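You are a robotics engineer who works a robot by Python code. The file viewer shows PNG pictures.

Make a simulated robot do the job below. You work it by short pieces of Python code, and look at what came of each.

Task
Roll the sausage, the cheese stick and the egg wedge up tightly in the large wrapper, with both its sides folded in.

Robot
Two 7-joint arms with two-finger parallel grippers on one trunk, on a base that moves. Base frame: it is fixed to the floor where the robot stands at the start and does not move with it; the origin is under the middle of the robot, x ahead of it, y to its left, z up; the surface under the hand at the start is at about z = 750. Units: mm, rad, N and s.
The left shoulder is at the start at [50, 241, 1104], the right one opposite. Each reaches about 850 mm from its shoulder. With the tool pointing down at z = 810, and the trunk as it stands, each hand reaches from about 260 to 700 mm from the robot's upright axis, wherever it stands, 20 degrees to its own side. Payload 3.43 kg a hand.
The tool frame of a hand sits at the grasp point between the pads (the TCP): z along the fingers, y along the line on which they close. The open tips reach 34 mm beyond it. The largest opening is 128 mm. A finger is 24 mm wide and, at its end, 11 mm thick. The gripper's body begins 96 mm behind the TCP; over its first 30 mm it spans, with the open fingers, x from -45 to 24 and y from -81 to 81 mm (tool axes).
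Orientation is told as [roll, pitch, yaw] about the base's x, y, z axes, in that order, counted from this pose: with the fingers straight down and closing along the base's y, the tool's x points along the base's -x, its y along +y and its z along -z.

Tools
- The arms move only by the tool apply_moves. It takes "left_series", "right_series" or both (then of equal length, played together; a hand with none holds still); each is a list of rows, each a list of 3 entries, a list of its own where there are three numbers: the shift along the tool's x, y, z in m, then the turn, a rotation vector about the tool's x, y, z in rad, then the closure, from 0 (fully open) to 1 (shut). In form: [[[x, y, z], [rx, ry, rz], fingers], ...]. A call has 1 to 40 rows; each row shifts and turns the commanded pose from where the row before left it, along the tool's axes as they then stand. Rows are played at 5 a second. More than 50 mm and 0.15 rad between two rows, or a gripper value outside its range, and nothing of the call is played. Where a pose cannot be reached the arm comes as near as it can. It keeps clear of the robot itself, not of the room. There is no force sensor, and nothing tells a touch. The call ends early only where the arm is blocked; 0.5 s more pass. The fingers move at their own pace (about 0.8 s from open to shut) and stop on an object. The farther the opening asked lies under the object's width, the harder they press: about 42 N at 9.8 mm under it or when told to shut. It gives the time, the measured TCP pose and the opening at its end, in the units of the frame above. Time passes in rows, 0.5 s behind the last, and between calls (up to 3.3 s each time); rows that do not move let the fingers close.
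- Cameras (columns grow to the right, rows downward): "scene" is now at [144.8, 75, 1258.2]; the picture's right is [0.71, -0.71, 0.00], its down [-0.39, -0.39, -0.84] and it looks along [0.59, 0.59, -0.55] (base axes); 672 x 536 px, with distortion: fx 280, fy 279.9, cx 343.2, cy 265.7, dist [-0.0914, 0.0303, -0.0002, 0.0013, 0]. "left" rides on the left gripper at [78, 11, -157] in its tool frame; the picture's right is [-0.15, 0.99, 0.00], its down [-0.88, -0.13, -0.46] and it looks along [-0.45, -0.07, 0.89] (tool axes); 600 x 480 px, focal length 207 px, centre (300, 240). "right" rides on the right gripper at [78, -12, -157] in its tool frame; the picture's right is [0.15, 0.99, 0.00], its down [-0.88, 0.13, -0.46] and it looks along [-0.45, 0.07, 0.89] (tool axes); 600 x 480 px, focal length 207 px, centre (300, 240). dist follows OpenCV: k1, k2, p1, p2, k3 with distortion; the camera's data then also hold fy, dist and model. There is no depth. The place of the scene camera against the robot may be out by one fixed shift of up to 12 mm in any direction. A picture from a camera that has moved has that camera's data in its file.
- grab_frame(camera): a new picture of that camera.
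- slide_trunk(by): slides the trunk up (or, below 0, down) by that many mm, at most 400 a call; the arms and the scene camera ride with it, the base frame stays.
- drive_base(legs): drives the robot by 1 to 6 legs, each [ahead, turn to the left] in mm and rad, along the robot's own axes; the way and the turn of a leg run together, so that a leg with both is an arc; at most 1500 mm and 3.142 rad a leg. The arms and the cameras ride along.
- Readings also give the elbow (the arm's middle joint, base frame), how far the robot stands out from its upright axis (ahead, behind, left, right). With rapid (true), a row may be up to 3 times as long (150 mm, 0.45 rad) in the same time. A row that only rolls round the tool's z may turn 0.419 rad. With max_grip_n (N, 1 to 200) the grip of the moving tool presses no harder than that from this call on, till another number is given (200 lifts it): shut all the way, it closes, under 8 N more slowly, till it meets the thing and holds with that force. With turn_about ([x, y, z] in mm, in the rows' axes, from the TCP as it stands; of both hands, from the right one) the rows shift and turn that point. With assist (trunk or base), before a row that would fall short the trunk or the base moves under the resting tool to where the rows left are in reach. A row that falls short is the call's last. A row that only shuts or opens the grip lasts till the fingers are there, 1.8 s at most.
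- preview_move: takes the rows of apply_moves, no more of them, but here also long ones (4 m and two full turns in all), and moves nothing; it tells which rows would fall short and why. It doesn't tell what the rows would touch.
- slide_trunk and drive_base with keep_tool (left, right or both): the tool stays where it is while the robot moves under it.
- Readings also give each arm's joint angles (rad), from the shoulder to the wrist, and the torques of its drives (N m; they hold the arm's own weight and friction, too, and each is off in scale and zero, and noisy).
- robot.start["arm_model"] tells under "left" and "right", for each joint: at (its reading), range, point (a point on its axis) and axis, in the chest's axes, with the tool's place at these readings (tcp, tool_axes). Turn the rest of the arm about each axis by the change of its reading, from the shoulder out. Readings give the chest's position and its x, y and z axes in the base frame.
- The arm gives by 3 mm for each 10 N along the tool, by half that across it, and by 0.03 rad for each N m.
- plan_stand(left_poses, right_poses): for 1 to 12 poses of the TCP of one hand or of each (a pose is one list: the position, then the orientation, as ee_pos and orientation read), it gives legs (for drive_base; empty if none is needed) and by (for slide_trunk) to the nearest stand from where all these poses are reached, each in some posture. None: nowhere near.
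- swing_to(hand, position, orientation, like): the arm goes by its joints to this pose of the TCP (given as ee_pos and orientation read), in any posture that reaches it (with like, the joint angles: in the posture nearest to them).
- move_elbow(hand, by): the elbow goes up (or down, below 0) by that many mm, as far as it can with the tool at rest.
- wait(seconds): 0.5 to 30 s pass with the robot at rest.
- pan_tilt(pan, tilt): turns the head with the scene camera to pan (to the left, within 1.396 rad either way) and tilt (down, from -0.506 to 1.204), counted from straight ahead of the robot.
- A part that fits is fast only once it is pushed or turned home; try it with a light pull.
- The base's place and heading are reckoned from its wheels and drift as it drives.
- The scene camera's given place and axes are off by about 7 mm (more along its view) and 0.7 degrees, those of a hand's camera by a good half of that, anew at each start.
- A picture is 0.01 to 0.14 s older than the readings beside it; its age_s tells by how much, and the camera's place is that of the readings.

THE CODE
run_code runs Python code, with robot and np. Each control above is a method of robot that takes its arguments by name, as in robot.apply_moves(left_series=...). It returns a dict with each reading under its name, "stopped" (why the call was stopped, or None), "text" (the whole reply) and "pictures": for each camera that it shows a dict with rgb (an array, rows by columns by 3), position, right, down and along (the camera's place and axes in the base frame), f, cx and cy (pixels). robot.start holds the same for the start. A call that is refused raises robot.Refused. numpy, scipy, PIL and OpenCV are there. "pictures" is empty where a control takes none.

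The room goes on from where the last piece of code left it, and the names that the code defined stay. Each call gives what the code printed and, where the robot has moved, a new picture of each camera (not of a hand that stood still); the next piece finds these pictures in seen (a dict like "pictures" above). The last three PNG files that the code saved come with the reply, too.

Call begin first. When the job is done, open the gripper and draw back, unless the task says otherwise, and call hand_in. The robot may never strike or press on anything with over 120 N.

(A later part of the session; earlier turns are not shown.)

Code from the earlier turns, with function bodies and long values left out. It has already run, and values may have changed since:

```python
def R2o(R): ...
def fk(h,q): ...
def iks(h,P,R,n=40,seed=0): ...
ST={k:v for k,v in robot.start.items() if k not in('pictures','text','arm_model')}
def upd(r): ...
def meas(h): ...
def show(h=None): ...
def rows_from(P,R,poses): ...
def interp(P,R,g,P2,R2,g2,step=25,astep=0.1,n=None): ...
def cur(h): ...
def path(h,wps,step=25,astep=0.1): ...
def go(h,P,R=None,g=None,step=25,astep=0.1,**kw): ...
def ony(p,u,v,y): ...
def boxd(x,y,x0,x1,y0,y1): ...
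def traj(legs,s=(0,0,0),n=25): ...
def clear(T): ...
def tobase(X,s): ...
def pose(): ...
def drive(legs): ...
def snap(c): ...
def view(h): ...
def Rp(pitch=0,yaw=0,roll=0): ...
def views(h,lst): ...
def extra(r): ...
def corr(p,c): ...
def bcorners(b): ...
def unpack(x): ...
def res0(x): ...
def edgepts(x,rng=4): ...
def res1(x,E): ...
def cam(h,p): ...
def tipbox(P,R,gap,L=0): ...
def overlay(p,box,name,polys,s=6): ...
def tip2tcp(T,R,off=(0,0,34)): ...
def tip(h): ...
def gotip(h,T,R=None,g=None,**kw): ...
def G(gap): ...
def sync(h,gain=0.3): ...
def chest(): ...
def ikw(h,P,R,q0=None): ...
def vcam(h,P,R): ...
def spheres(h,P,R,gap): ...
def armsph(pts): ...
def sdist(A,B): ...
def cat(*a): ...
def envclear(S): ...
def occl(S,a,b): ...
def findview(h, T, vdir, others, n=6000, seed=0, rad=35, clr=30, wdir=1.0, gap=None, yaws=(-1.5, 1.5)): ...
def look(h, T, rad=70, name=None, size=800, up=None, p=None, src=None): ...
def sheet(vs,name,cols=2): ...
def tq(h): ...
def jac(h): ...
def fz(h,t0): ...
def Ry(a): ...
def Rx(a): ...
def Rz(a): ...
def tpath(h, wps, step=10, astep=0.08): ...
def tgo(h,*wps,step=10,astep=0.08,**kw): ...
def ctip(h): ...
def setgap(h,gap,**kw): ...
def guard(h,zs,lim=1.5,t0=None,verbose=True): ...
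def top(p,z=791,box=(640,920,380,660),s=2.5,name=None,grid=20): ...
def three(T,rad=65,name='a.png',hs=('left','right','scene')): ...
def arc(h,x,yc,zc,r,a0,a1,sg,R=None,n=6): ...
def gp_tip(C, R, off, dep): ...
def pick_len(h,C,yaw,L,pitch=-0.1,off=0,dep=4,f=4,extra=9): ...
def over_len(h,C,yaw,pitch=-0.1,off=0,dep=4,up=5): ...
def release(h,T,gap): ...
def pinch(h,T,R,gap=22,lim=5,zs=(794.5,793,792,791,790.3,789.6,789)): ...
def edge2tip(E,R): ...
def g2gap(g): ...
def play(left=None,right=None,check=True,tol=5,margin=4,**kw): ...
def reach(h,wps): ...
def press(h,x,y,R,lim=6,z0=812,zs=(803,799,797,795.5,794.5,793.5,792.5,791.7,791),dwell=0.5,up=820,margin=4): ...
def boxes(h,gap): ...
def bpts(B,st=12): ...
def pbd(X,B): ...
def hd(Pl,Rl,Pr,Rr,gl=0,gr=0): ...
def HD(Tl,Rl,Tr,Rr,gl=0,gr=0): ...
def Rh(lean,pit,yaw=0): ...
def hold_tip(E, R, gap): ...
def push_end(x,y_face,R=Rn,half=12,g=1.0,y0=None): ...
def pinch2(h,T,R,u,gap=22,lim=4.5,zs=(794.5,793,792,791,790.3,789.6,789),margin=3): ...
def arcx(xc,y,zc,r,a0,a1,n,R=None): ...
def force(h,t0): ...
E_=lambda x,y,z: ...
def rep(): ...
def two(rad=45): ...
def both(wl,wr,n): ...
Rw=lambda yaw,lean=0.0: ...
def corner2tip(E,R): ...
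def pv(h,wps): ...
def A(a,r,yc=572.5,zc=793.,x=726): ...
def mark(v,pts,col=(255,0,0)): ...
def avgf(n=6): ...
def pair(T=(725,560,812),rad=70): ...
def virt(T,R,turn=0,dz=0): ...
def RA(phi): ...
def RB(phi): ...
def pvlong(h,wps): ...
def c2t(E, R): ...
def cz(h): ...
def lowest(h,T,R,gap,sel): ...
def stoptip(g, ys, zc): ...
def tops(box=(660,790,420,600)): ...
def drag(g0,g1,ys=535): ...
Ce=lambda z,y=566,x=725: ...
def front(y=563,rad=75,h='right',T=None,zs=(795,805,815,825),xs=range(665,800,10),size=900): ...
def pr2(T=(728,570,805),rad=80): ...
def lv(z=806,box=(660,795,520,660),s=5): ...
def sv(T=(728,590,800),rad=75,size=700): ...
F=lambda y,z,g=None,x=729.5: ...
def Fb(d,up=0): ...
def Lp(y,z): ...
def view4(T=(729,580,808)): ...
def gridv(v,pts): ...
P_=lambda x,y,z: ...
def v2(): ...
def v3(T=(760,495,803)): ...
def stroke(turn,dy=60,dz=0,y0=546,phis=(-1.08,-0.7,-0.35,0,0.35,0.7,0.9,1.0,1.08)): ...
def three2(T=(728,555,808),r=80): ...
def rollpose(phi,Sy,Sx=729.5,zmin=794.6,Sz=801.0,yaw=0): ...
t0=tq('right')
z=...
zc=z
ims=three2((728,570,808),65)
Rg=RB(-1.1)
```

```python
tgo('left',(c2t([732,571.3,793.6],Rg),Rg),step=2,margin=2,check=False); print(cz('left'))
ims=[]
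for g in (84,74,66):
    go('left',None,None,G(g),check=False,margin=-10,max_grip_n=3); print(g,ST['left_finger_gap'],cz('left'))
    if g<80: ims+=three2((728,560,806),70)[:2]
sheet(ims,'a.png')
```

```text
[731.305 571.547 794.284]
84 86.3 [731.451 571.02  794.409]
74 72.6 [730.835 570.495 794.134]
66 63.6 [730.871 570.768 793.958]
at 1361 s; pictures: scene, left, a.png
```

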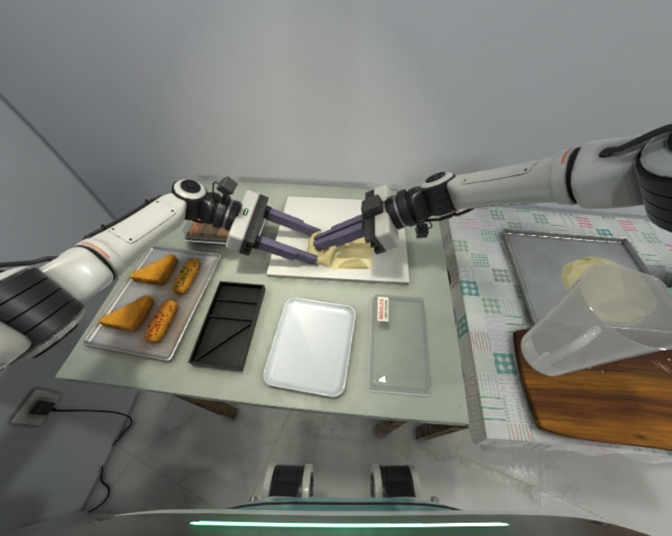

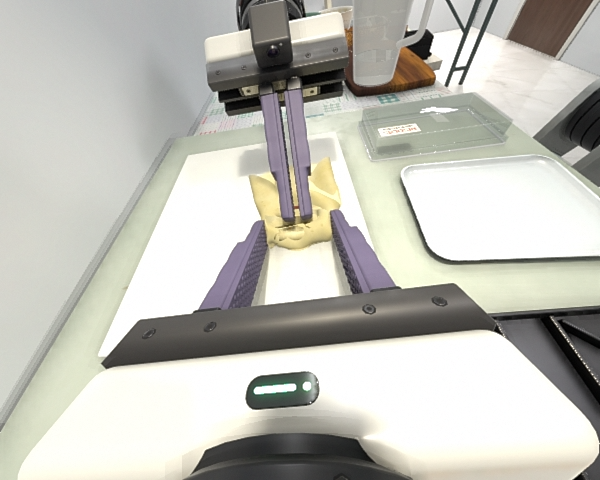

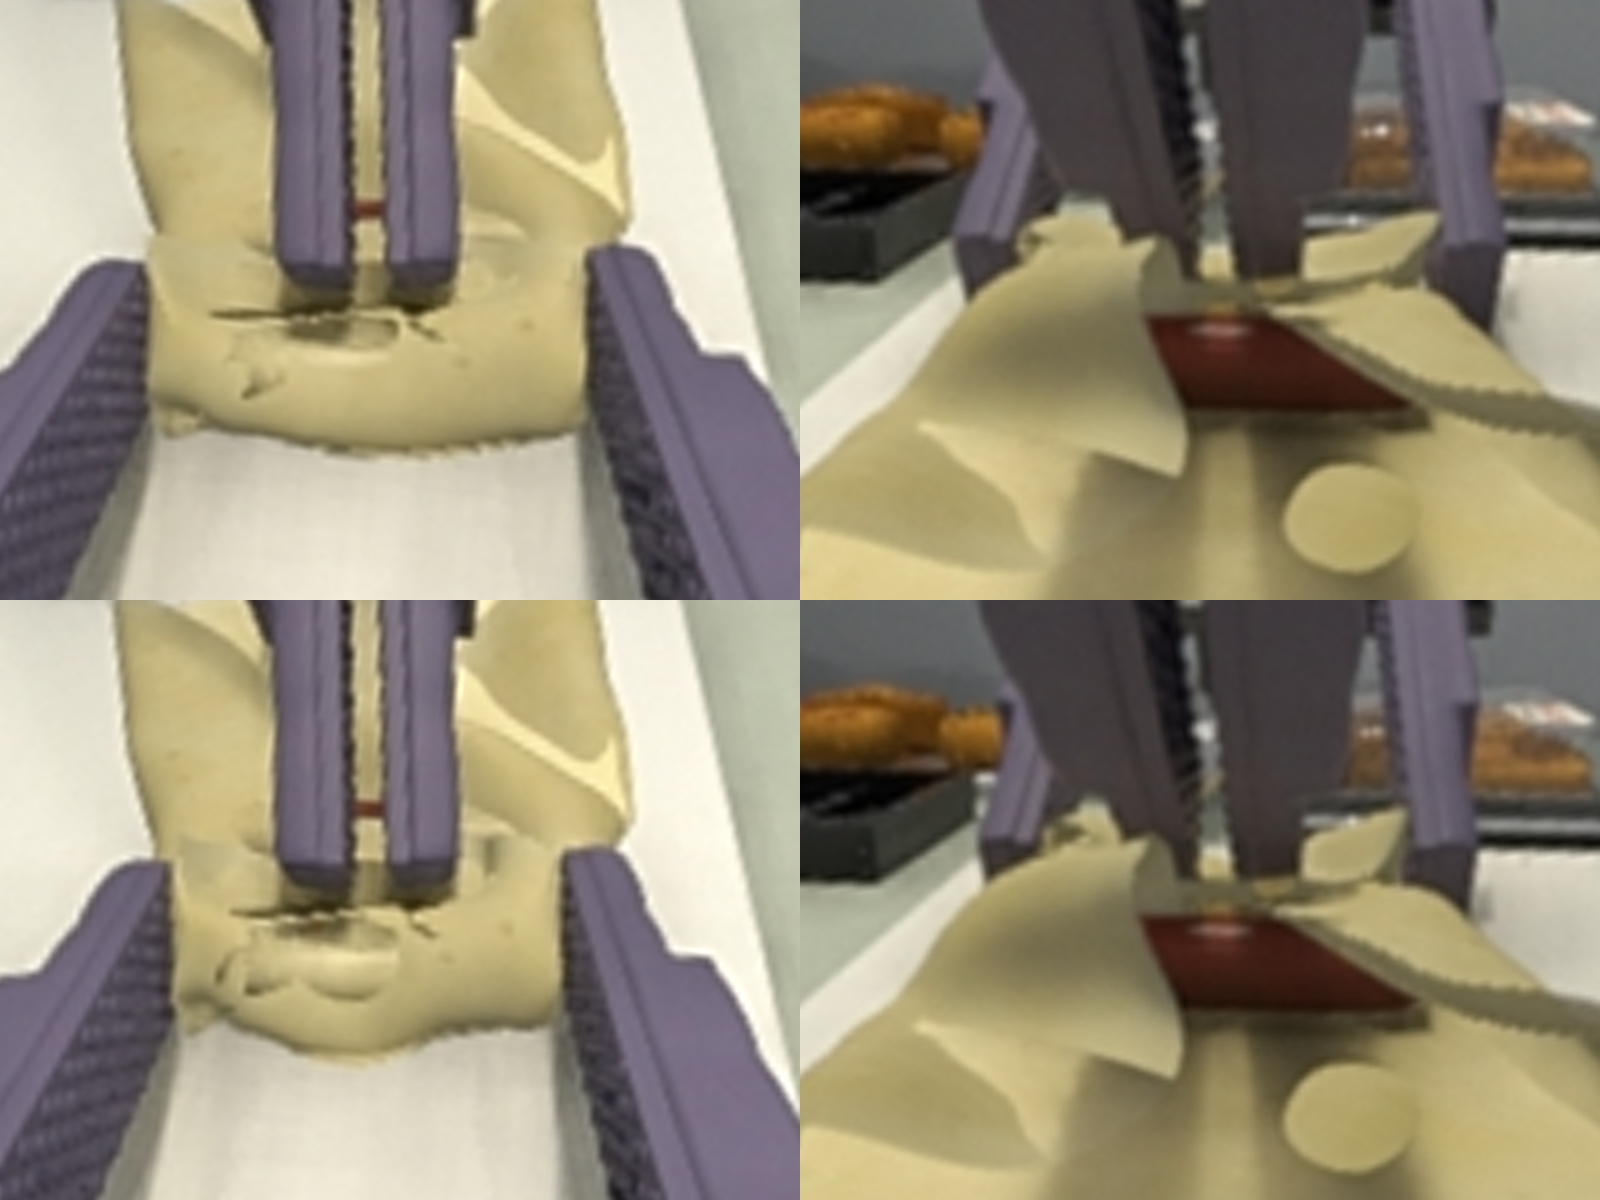

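```python
ims=[]
for g in (57,44):
    go('left',None,None,G(g),check=False,margin=-10,max_grip_n=3); upd(robot.wait(seconds=0.5)); print(g,ST['left_finger_gap'],cz('left'))
    ims+=three2((728,560,806),70)[:2]
sheet(ims,'a.png')
```

```text
57 57.3 [730.846 570.621 793.909]
44 50.9 [730.79  570.768 794.358]
at 1365 s; pictures: scene, left, a.png
```

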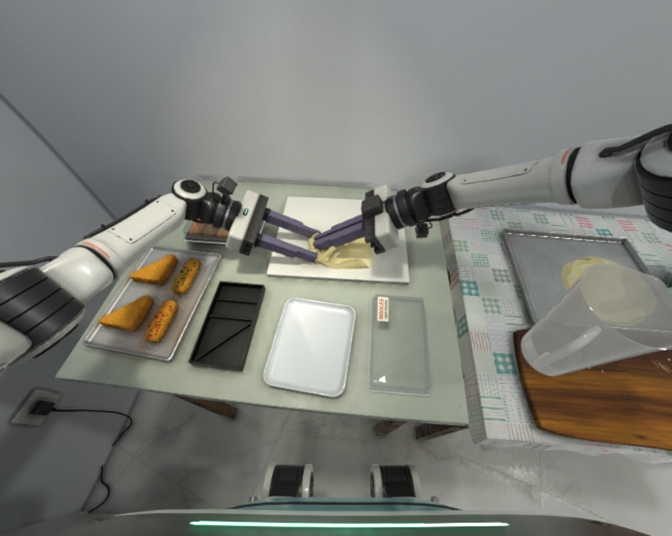

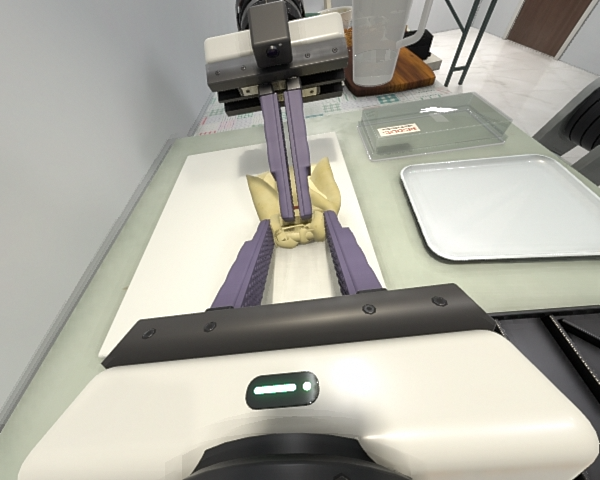

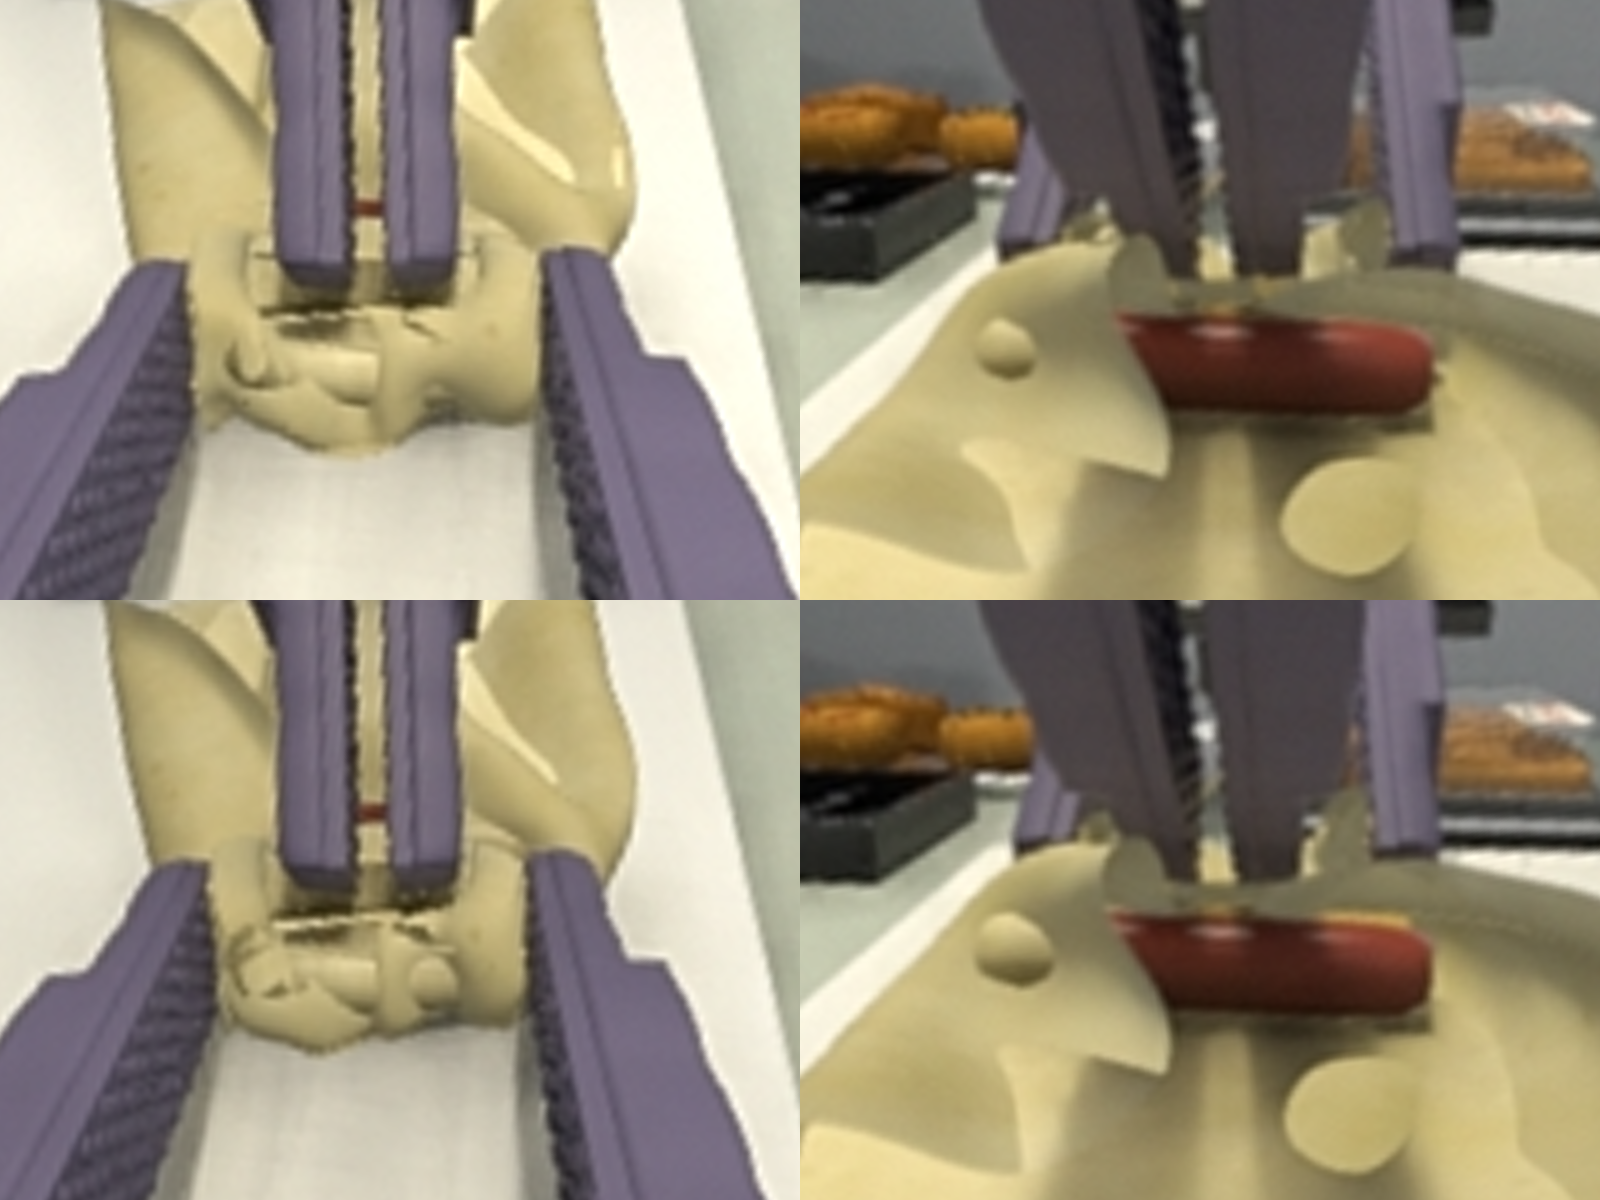

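```python
tgo('right',P_(730,559,815),P_(730,550,835),step=3,margin=-10,check=False,tol=8)
tgo('right',P_(730,450,860),step=15,margin=-10); print(cz('right'),ST['left_finger_gap'])
sheet([look('left',(728,520,803),90,up=[0,-1,0]),look('right',(728,510,803),80),look('scene',(728,520,800),90)],'a.png')
top(cam('left',snap('left')),800,(660,810,420,600),5,None,10).save('b.png')
```

```text
[730.996 449.698 858.01 ] 50.9
at 1370 s; pictures: scene, right, a.png, b.png
```

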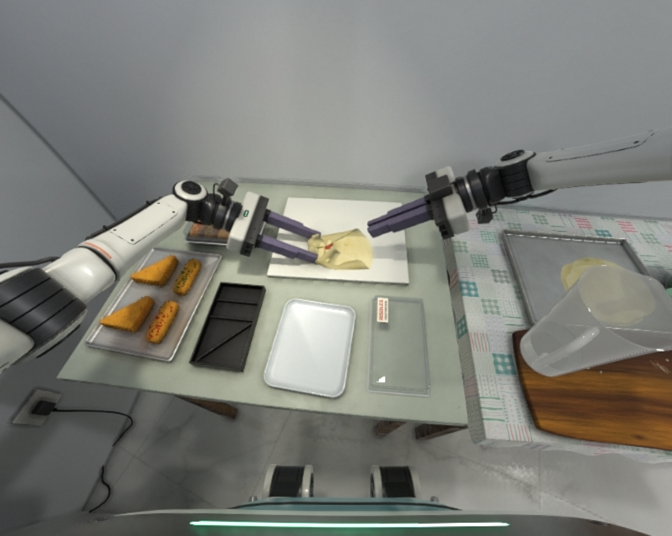

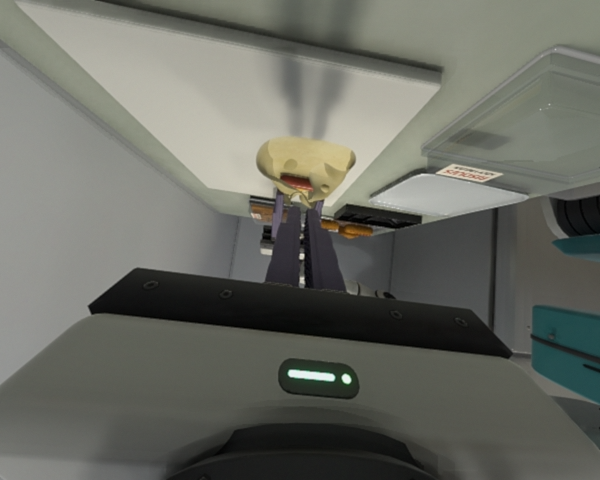

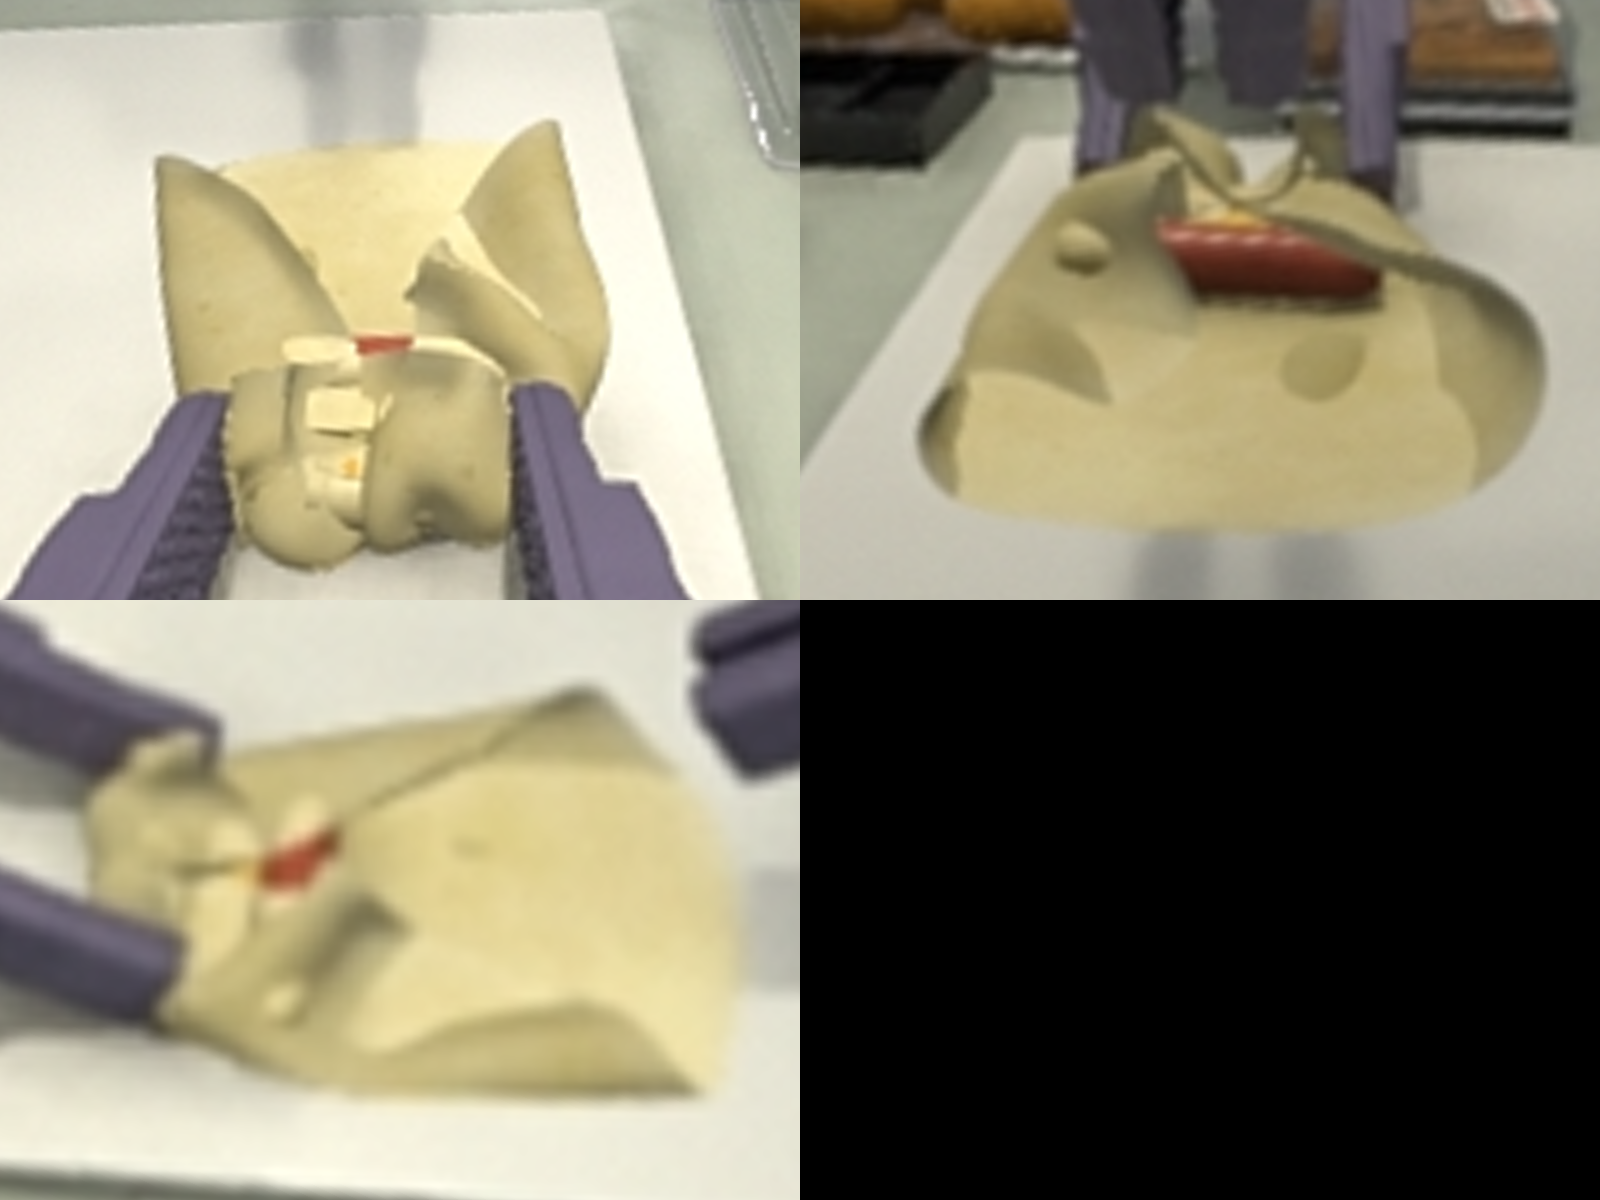

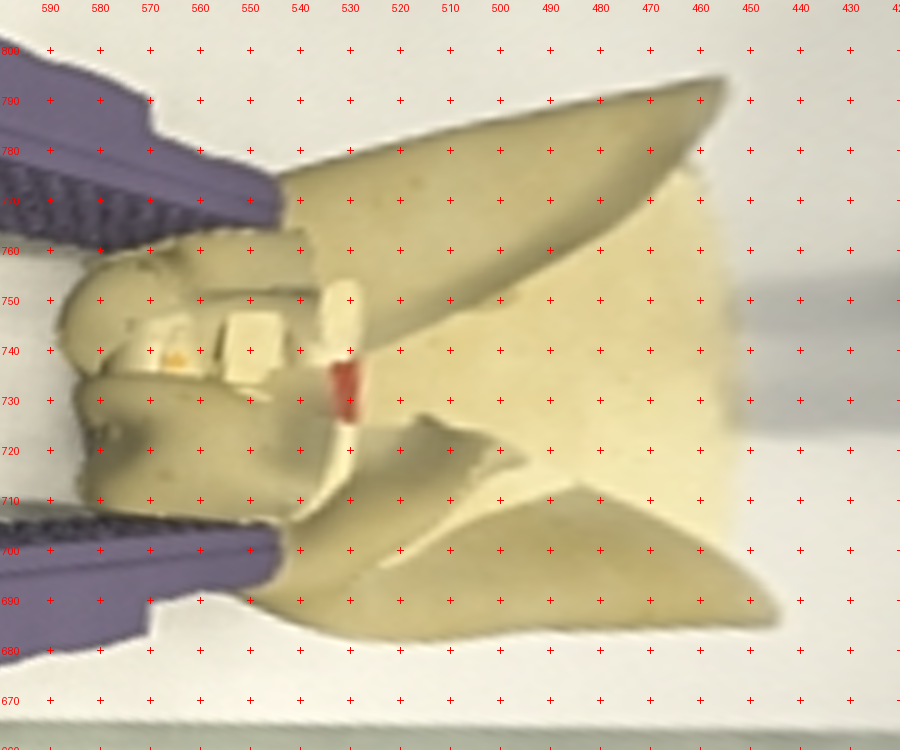

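```python
E0=np.array([731,572.5,800.5]); EL=meas('left')[1].T@(E0-tip('left')); print(EL)
def eggpose(phi,y,z,x=731,zmin=794.8):
    R=RB(phi); T=np.array([x,y,z],float)-R@EL
    low=T[2]-12*abs(R[2,0]); T[2]+=max(0,zmin-low); return (T,R)
tgo('left',eggpose(-1.0,573.5,805),eggpose(-0.8,573.5,811),eggpose(-0.6,572,816),step=2,astep=0.06,margin=10); print(cz('left'),ST['left_finger_gap'],ST['left_orientation'])
sheet([look('left',(728,530,806),85,up=[0,-1,0]),look('right',(728,530,808),75),look('scene',(728,530,805),85)],'a.png')
```

```text
[-6.99   0.001 -4.456]
[731.854 574.25  809.699] 50.9 [-0.001, 0.593, 1.573]
at 1372 s; pictures: scene, left, a.png
```

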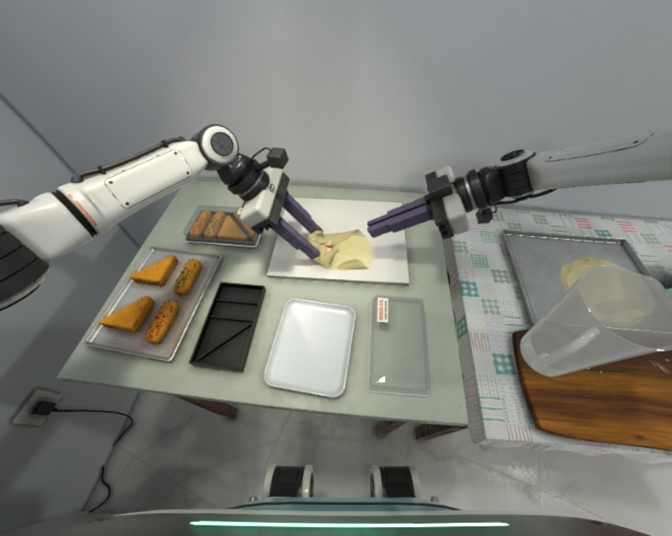

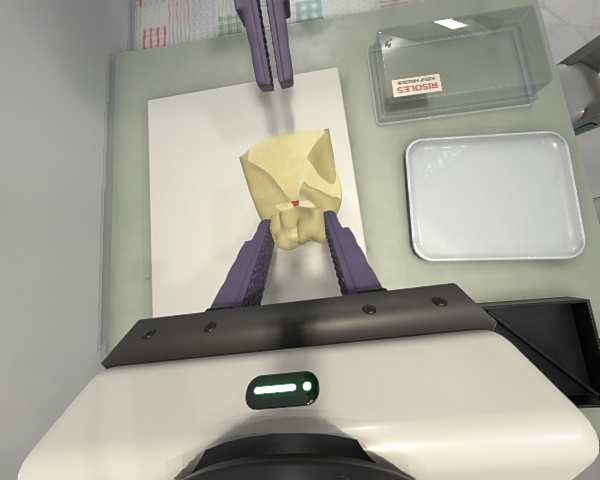

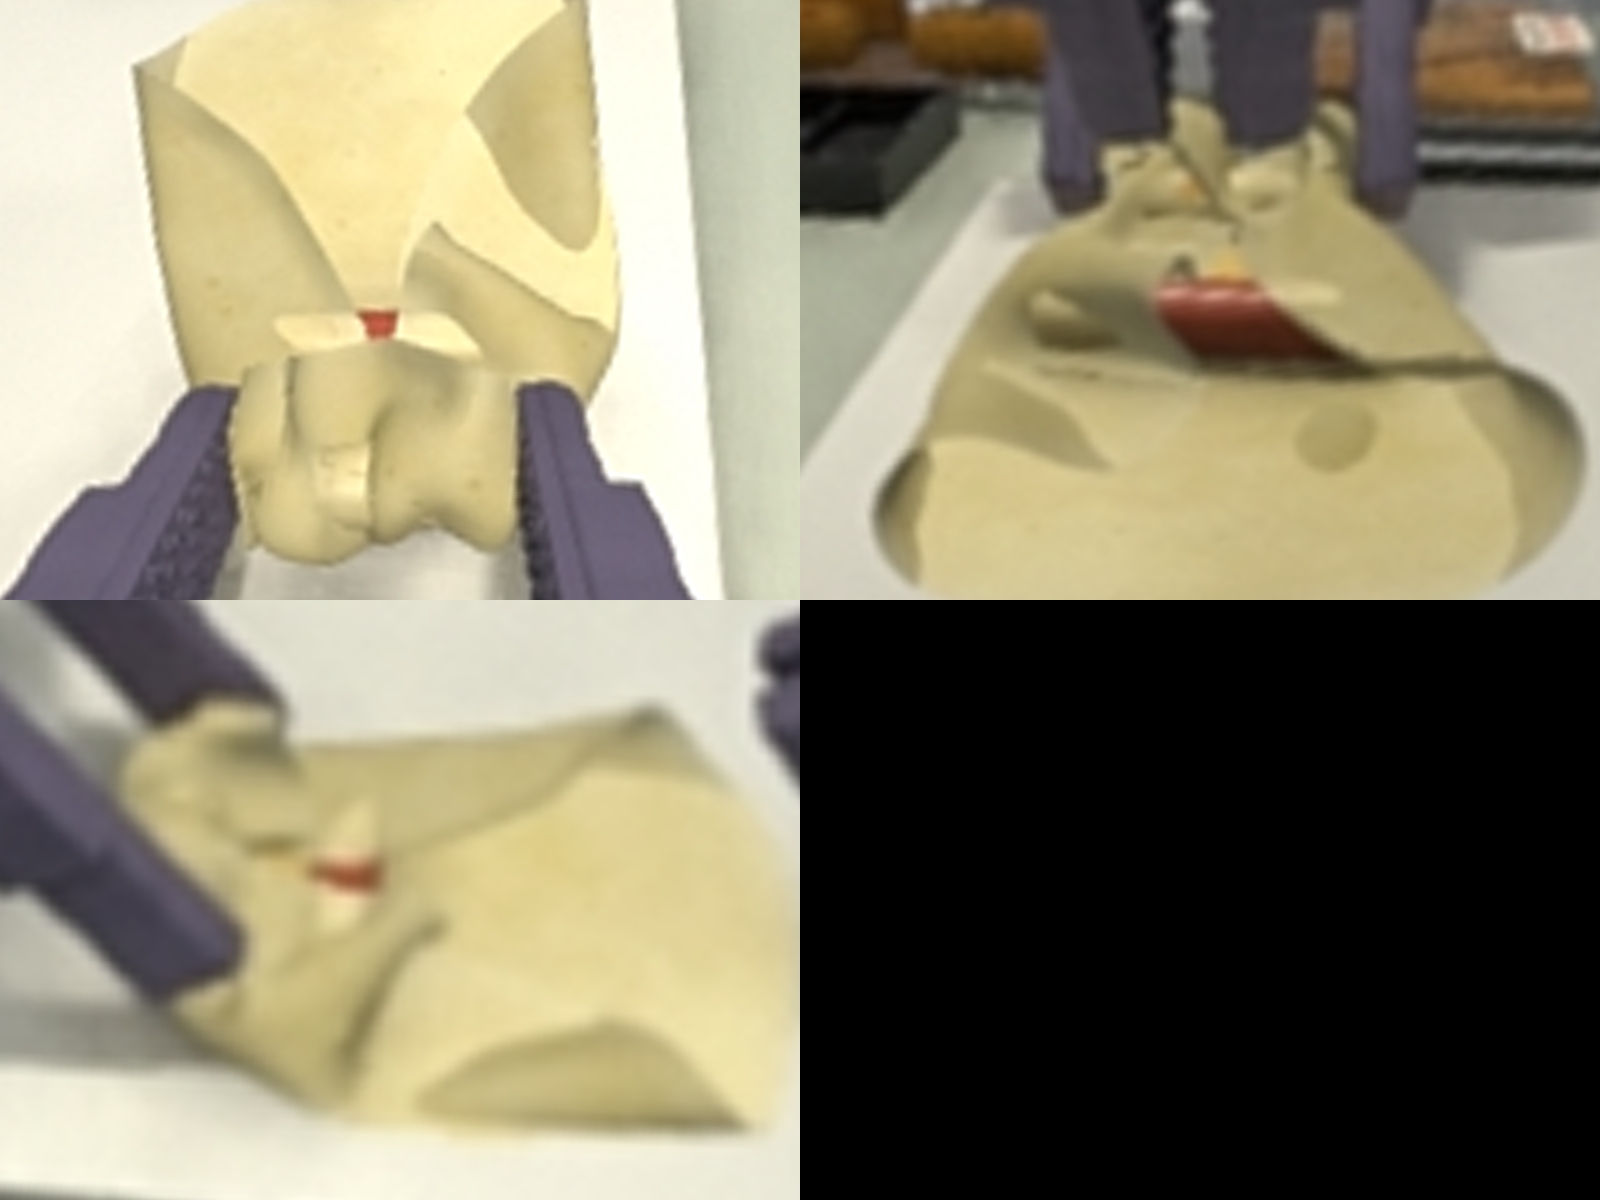

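```python
pl=cam('left',snap('left')); print(pl['position'])
top(pl,802,(660,810,420,600),5,None,10).save('b.png')
c=look('right',(728,535,808),65,size=1000); mark(c,[[729,540,793],[729,540,808],[729,555,808],[729,565,816],[729,565,826],[765,500,793],[765,500,805],[765,500,815]]).save('c.png')
```

```text
[ 719.366  603.988 1024.957]
at 1372 s; pictures: b.png, c.png
```

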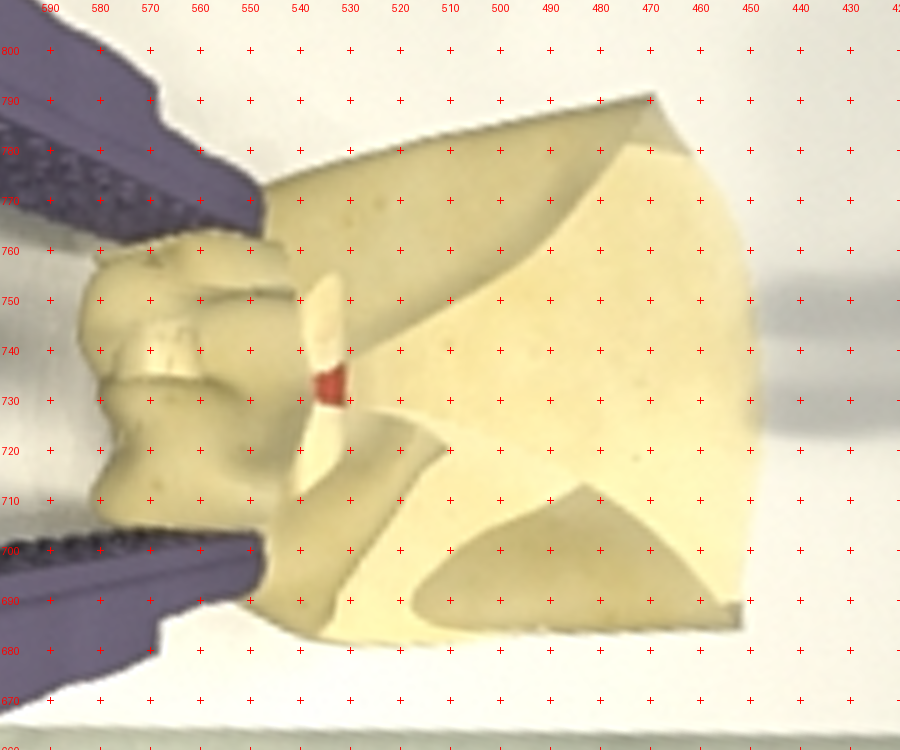

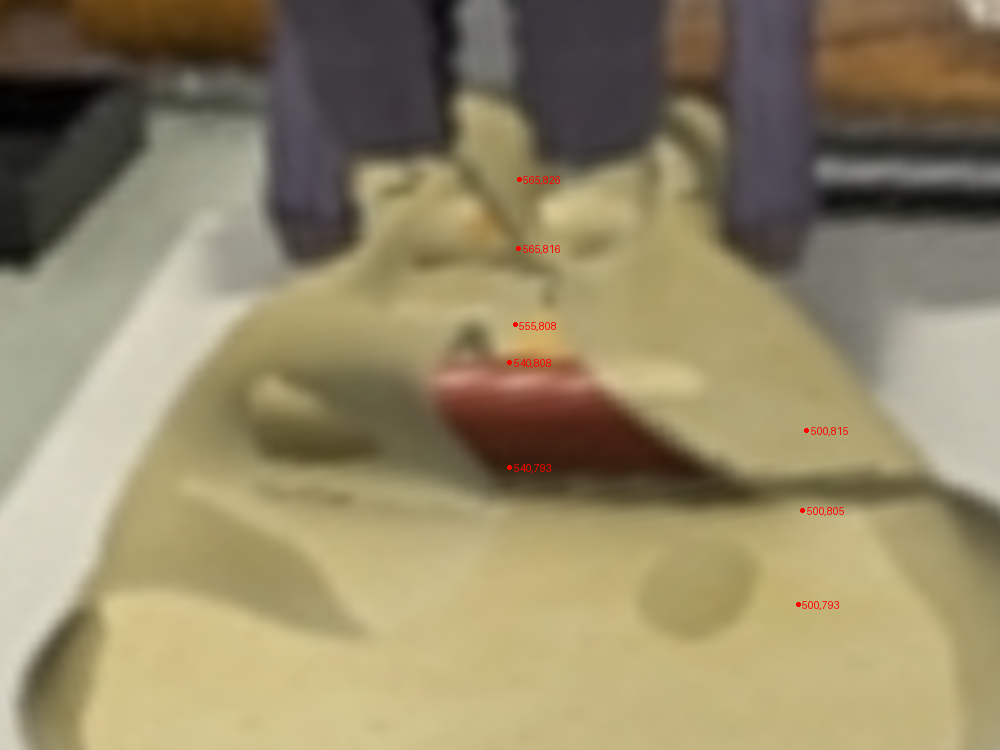

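```python
tgo('right',(*P_(806,490,845),1.0),(*P_(806,497,803),1.0),step=10,margin=5,max_grip_n=8)
tgo('right',P_(790,498,803),P_(775,500,804),P_(762,503,803),step=3,margin=5); print(cz('right'))
ims=[look('left',(735,510,803),85,up=[0,-1,0]),look('right',(740,510,803),75)]
tgo('right',P_(754,506,800),P_(752,507,797),step=2,margin=5); print(cz('right'))
ims+=[look('left',(735,510,803),85,up=[0,-1,0]),look('right',(740,510,803),75)]
sheet(ims,'a.png')
```

```text
[761.909 502.226 803.132]
[752.219 506.126 797.632]
at 1381 s; pictures: scene, right, a.png
```

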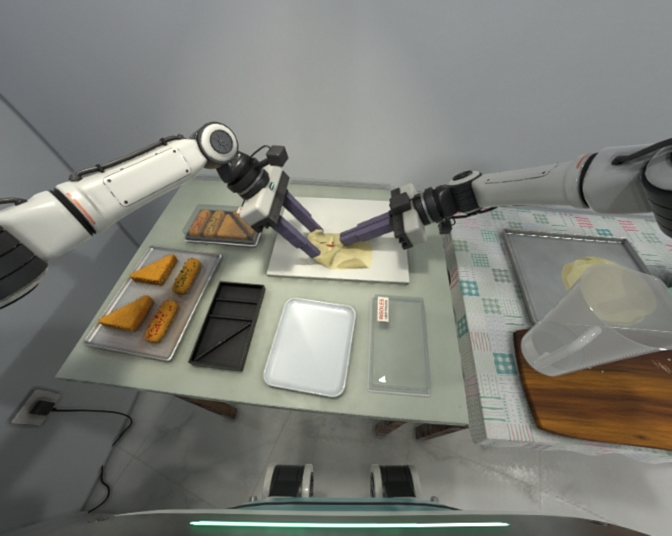

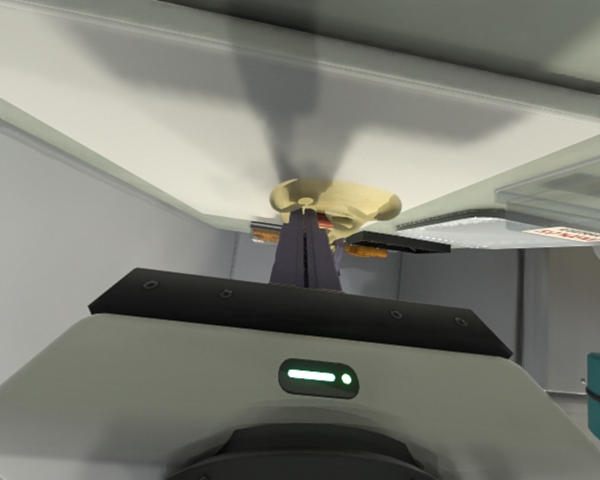

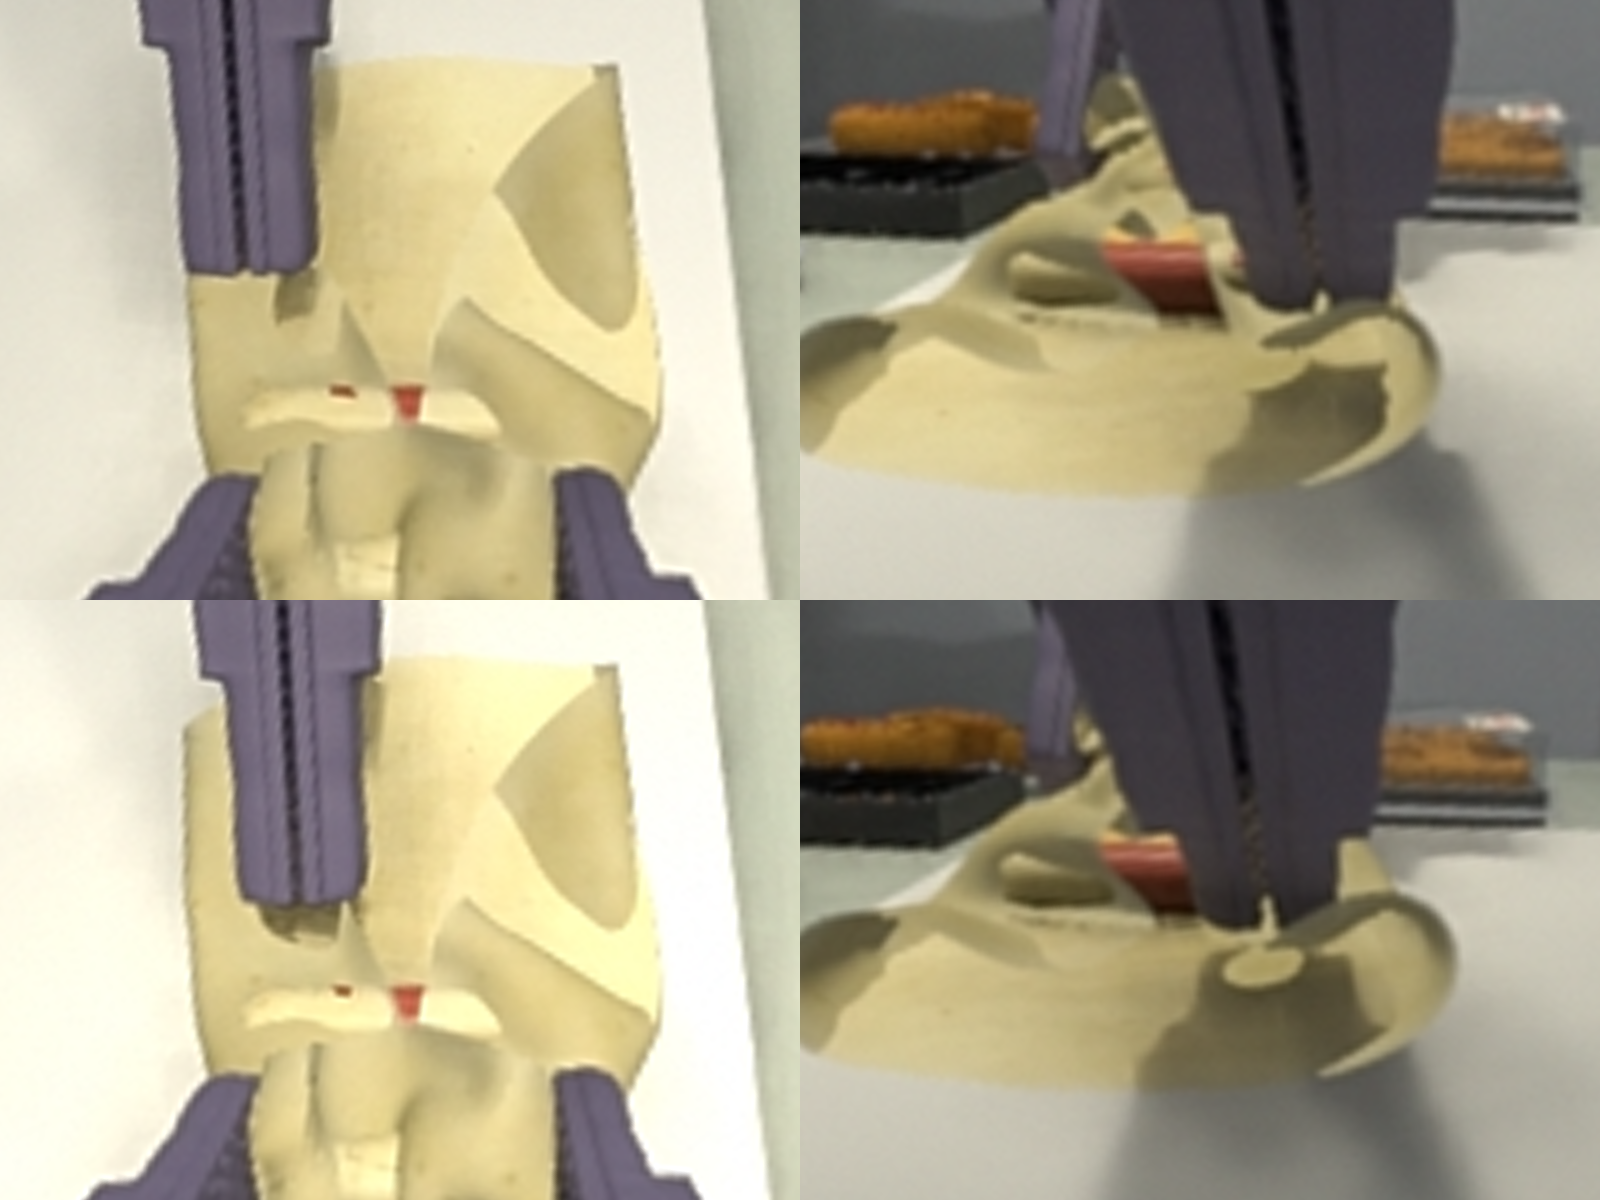

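```python
tgo('left',eggpose(-0.45,568,820),eggpose(-0.3,563,823),step=2,astep=0.05,margin=5); print(cz('left'),ST['left_finger_gap'],ST['left_orientation'])
ims=[look('left',(735,520,803),85,up=[0,-1,0]),look('scene',(728,530,805),85)]
tgo('right',P_(752,505,806),P_(752,495,825),step=3,margin=5)
tgo('right',P_(735,440,850),step=15,margin=5)
ims+=[look('left',(735,520,803),85,up=[0,-1,0]),look('right',(730,520,808),75)]
sheet(ims,'a.png')
pl=cam('left',snap('left')); print(pl['position'])
top(pl,802,(660,810,420,600),5,None,10).save('b.png')
```

```text
[731.432 564.252 819.274] 50.9 [0.002, 0.299, 1.571]
[ 721.264  533.93  1032.466]
at 1388 s; pictures: scene, right, left, a.png, b.png
```

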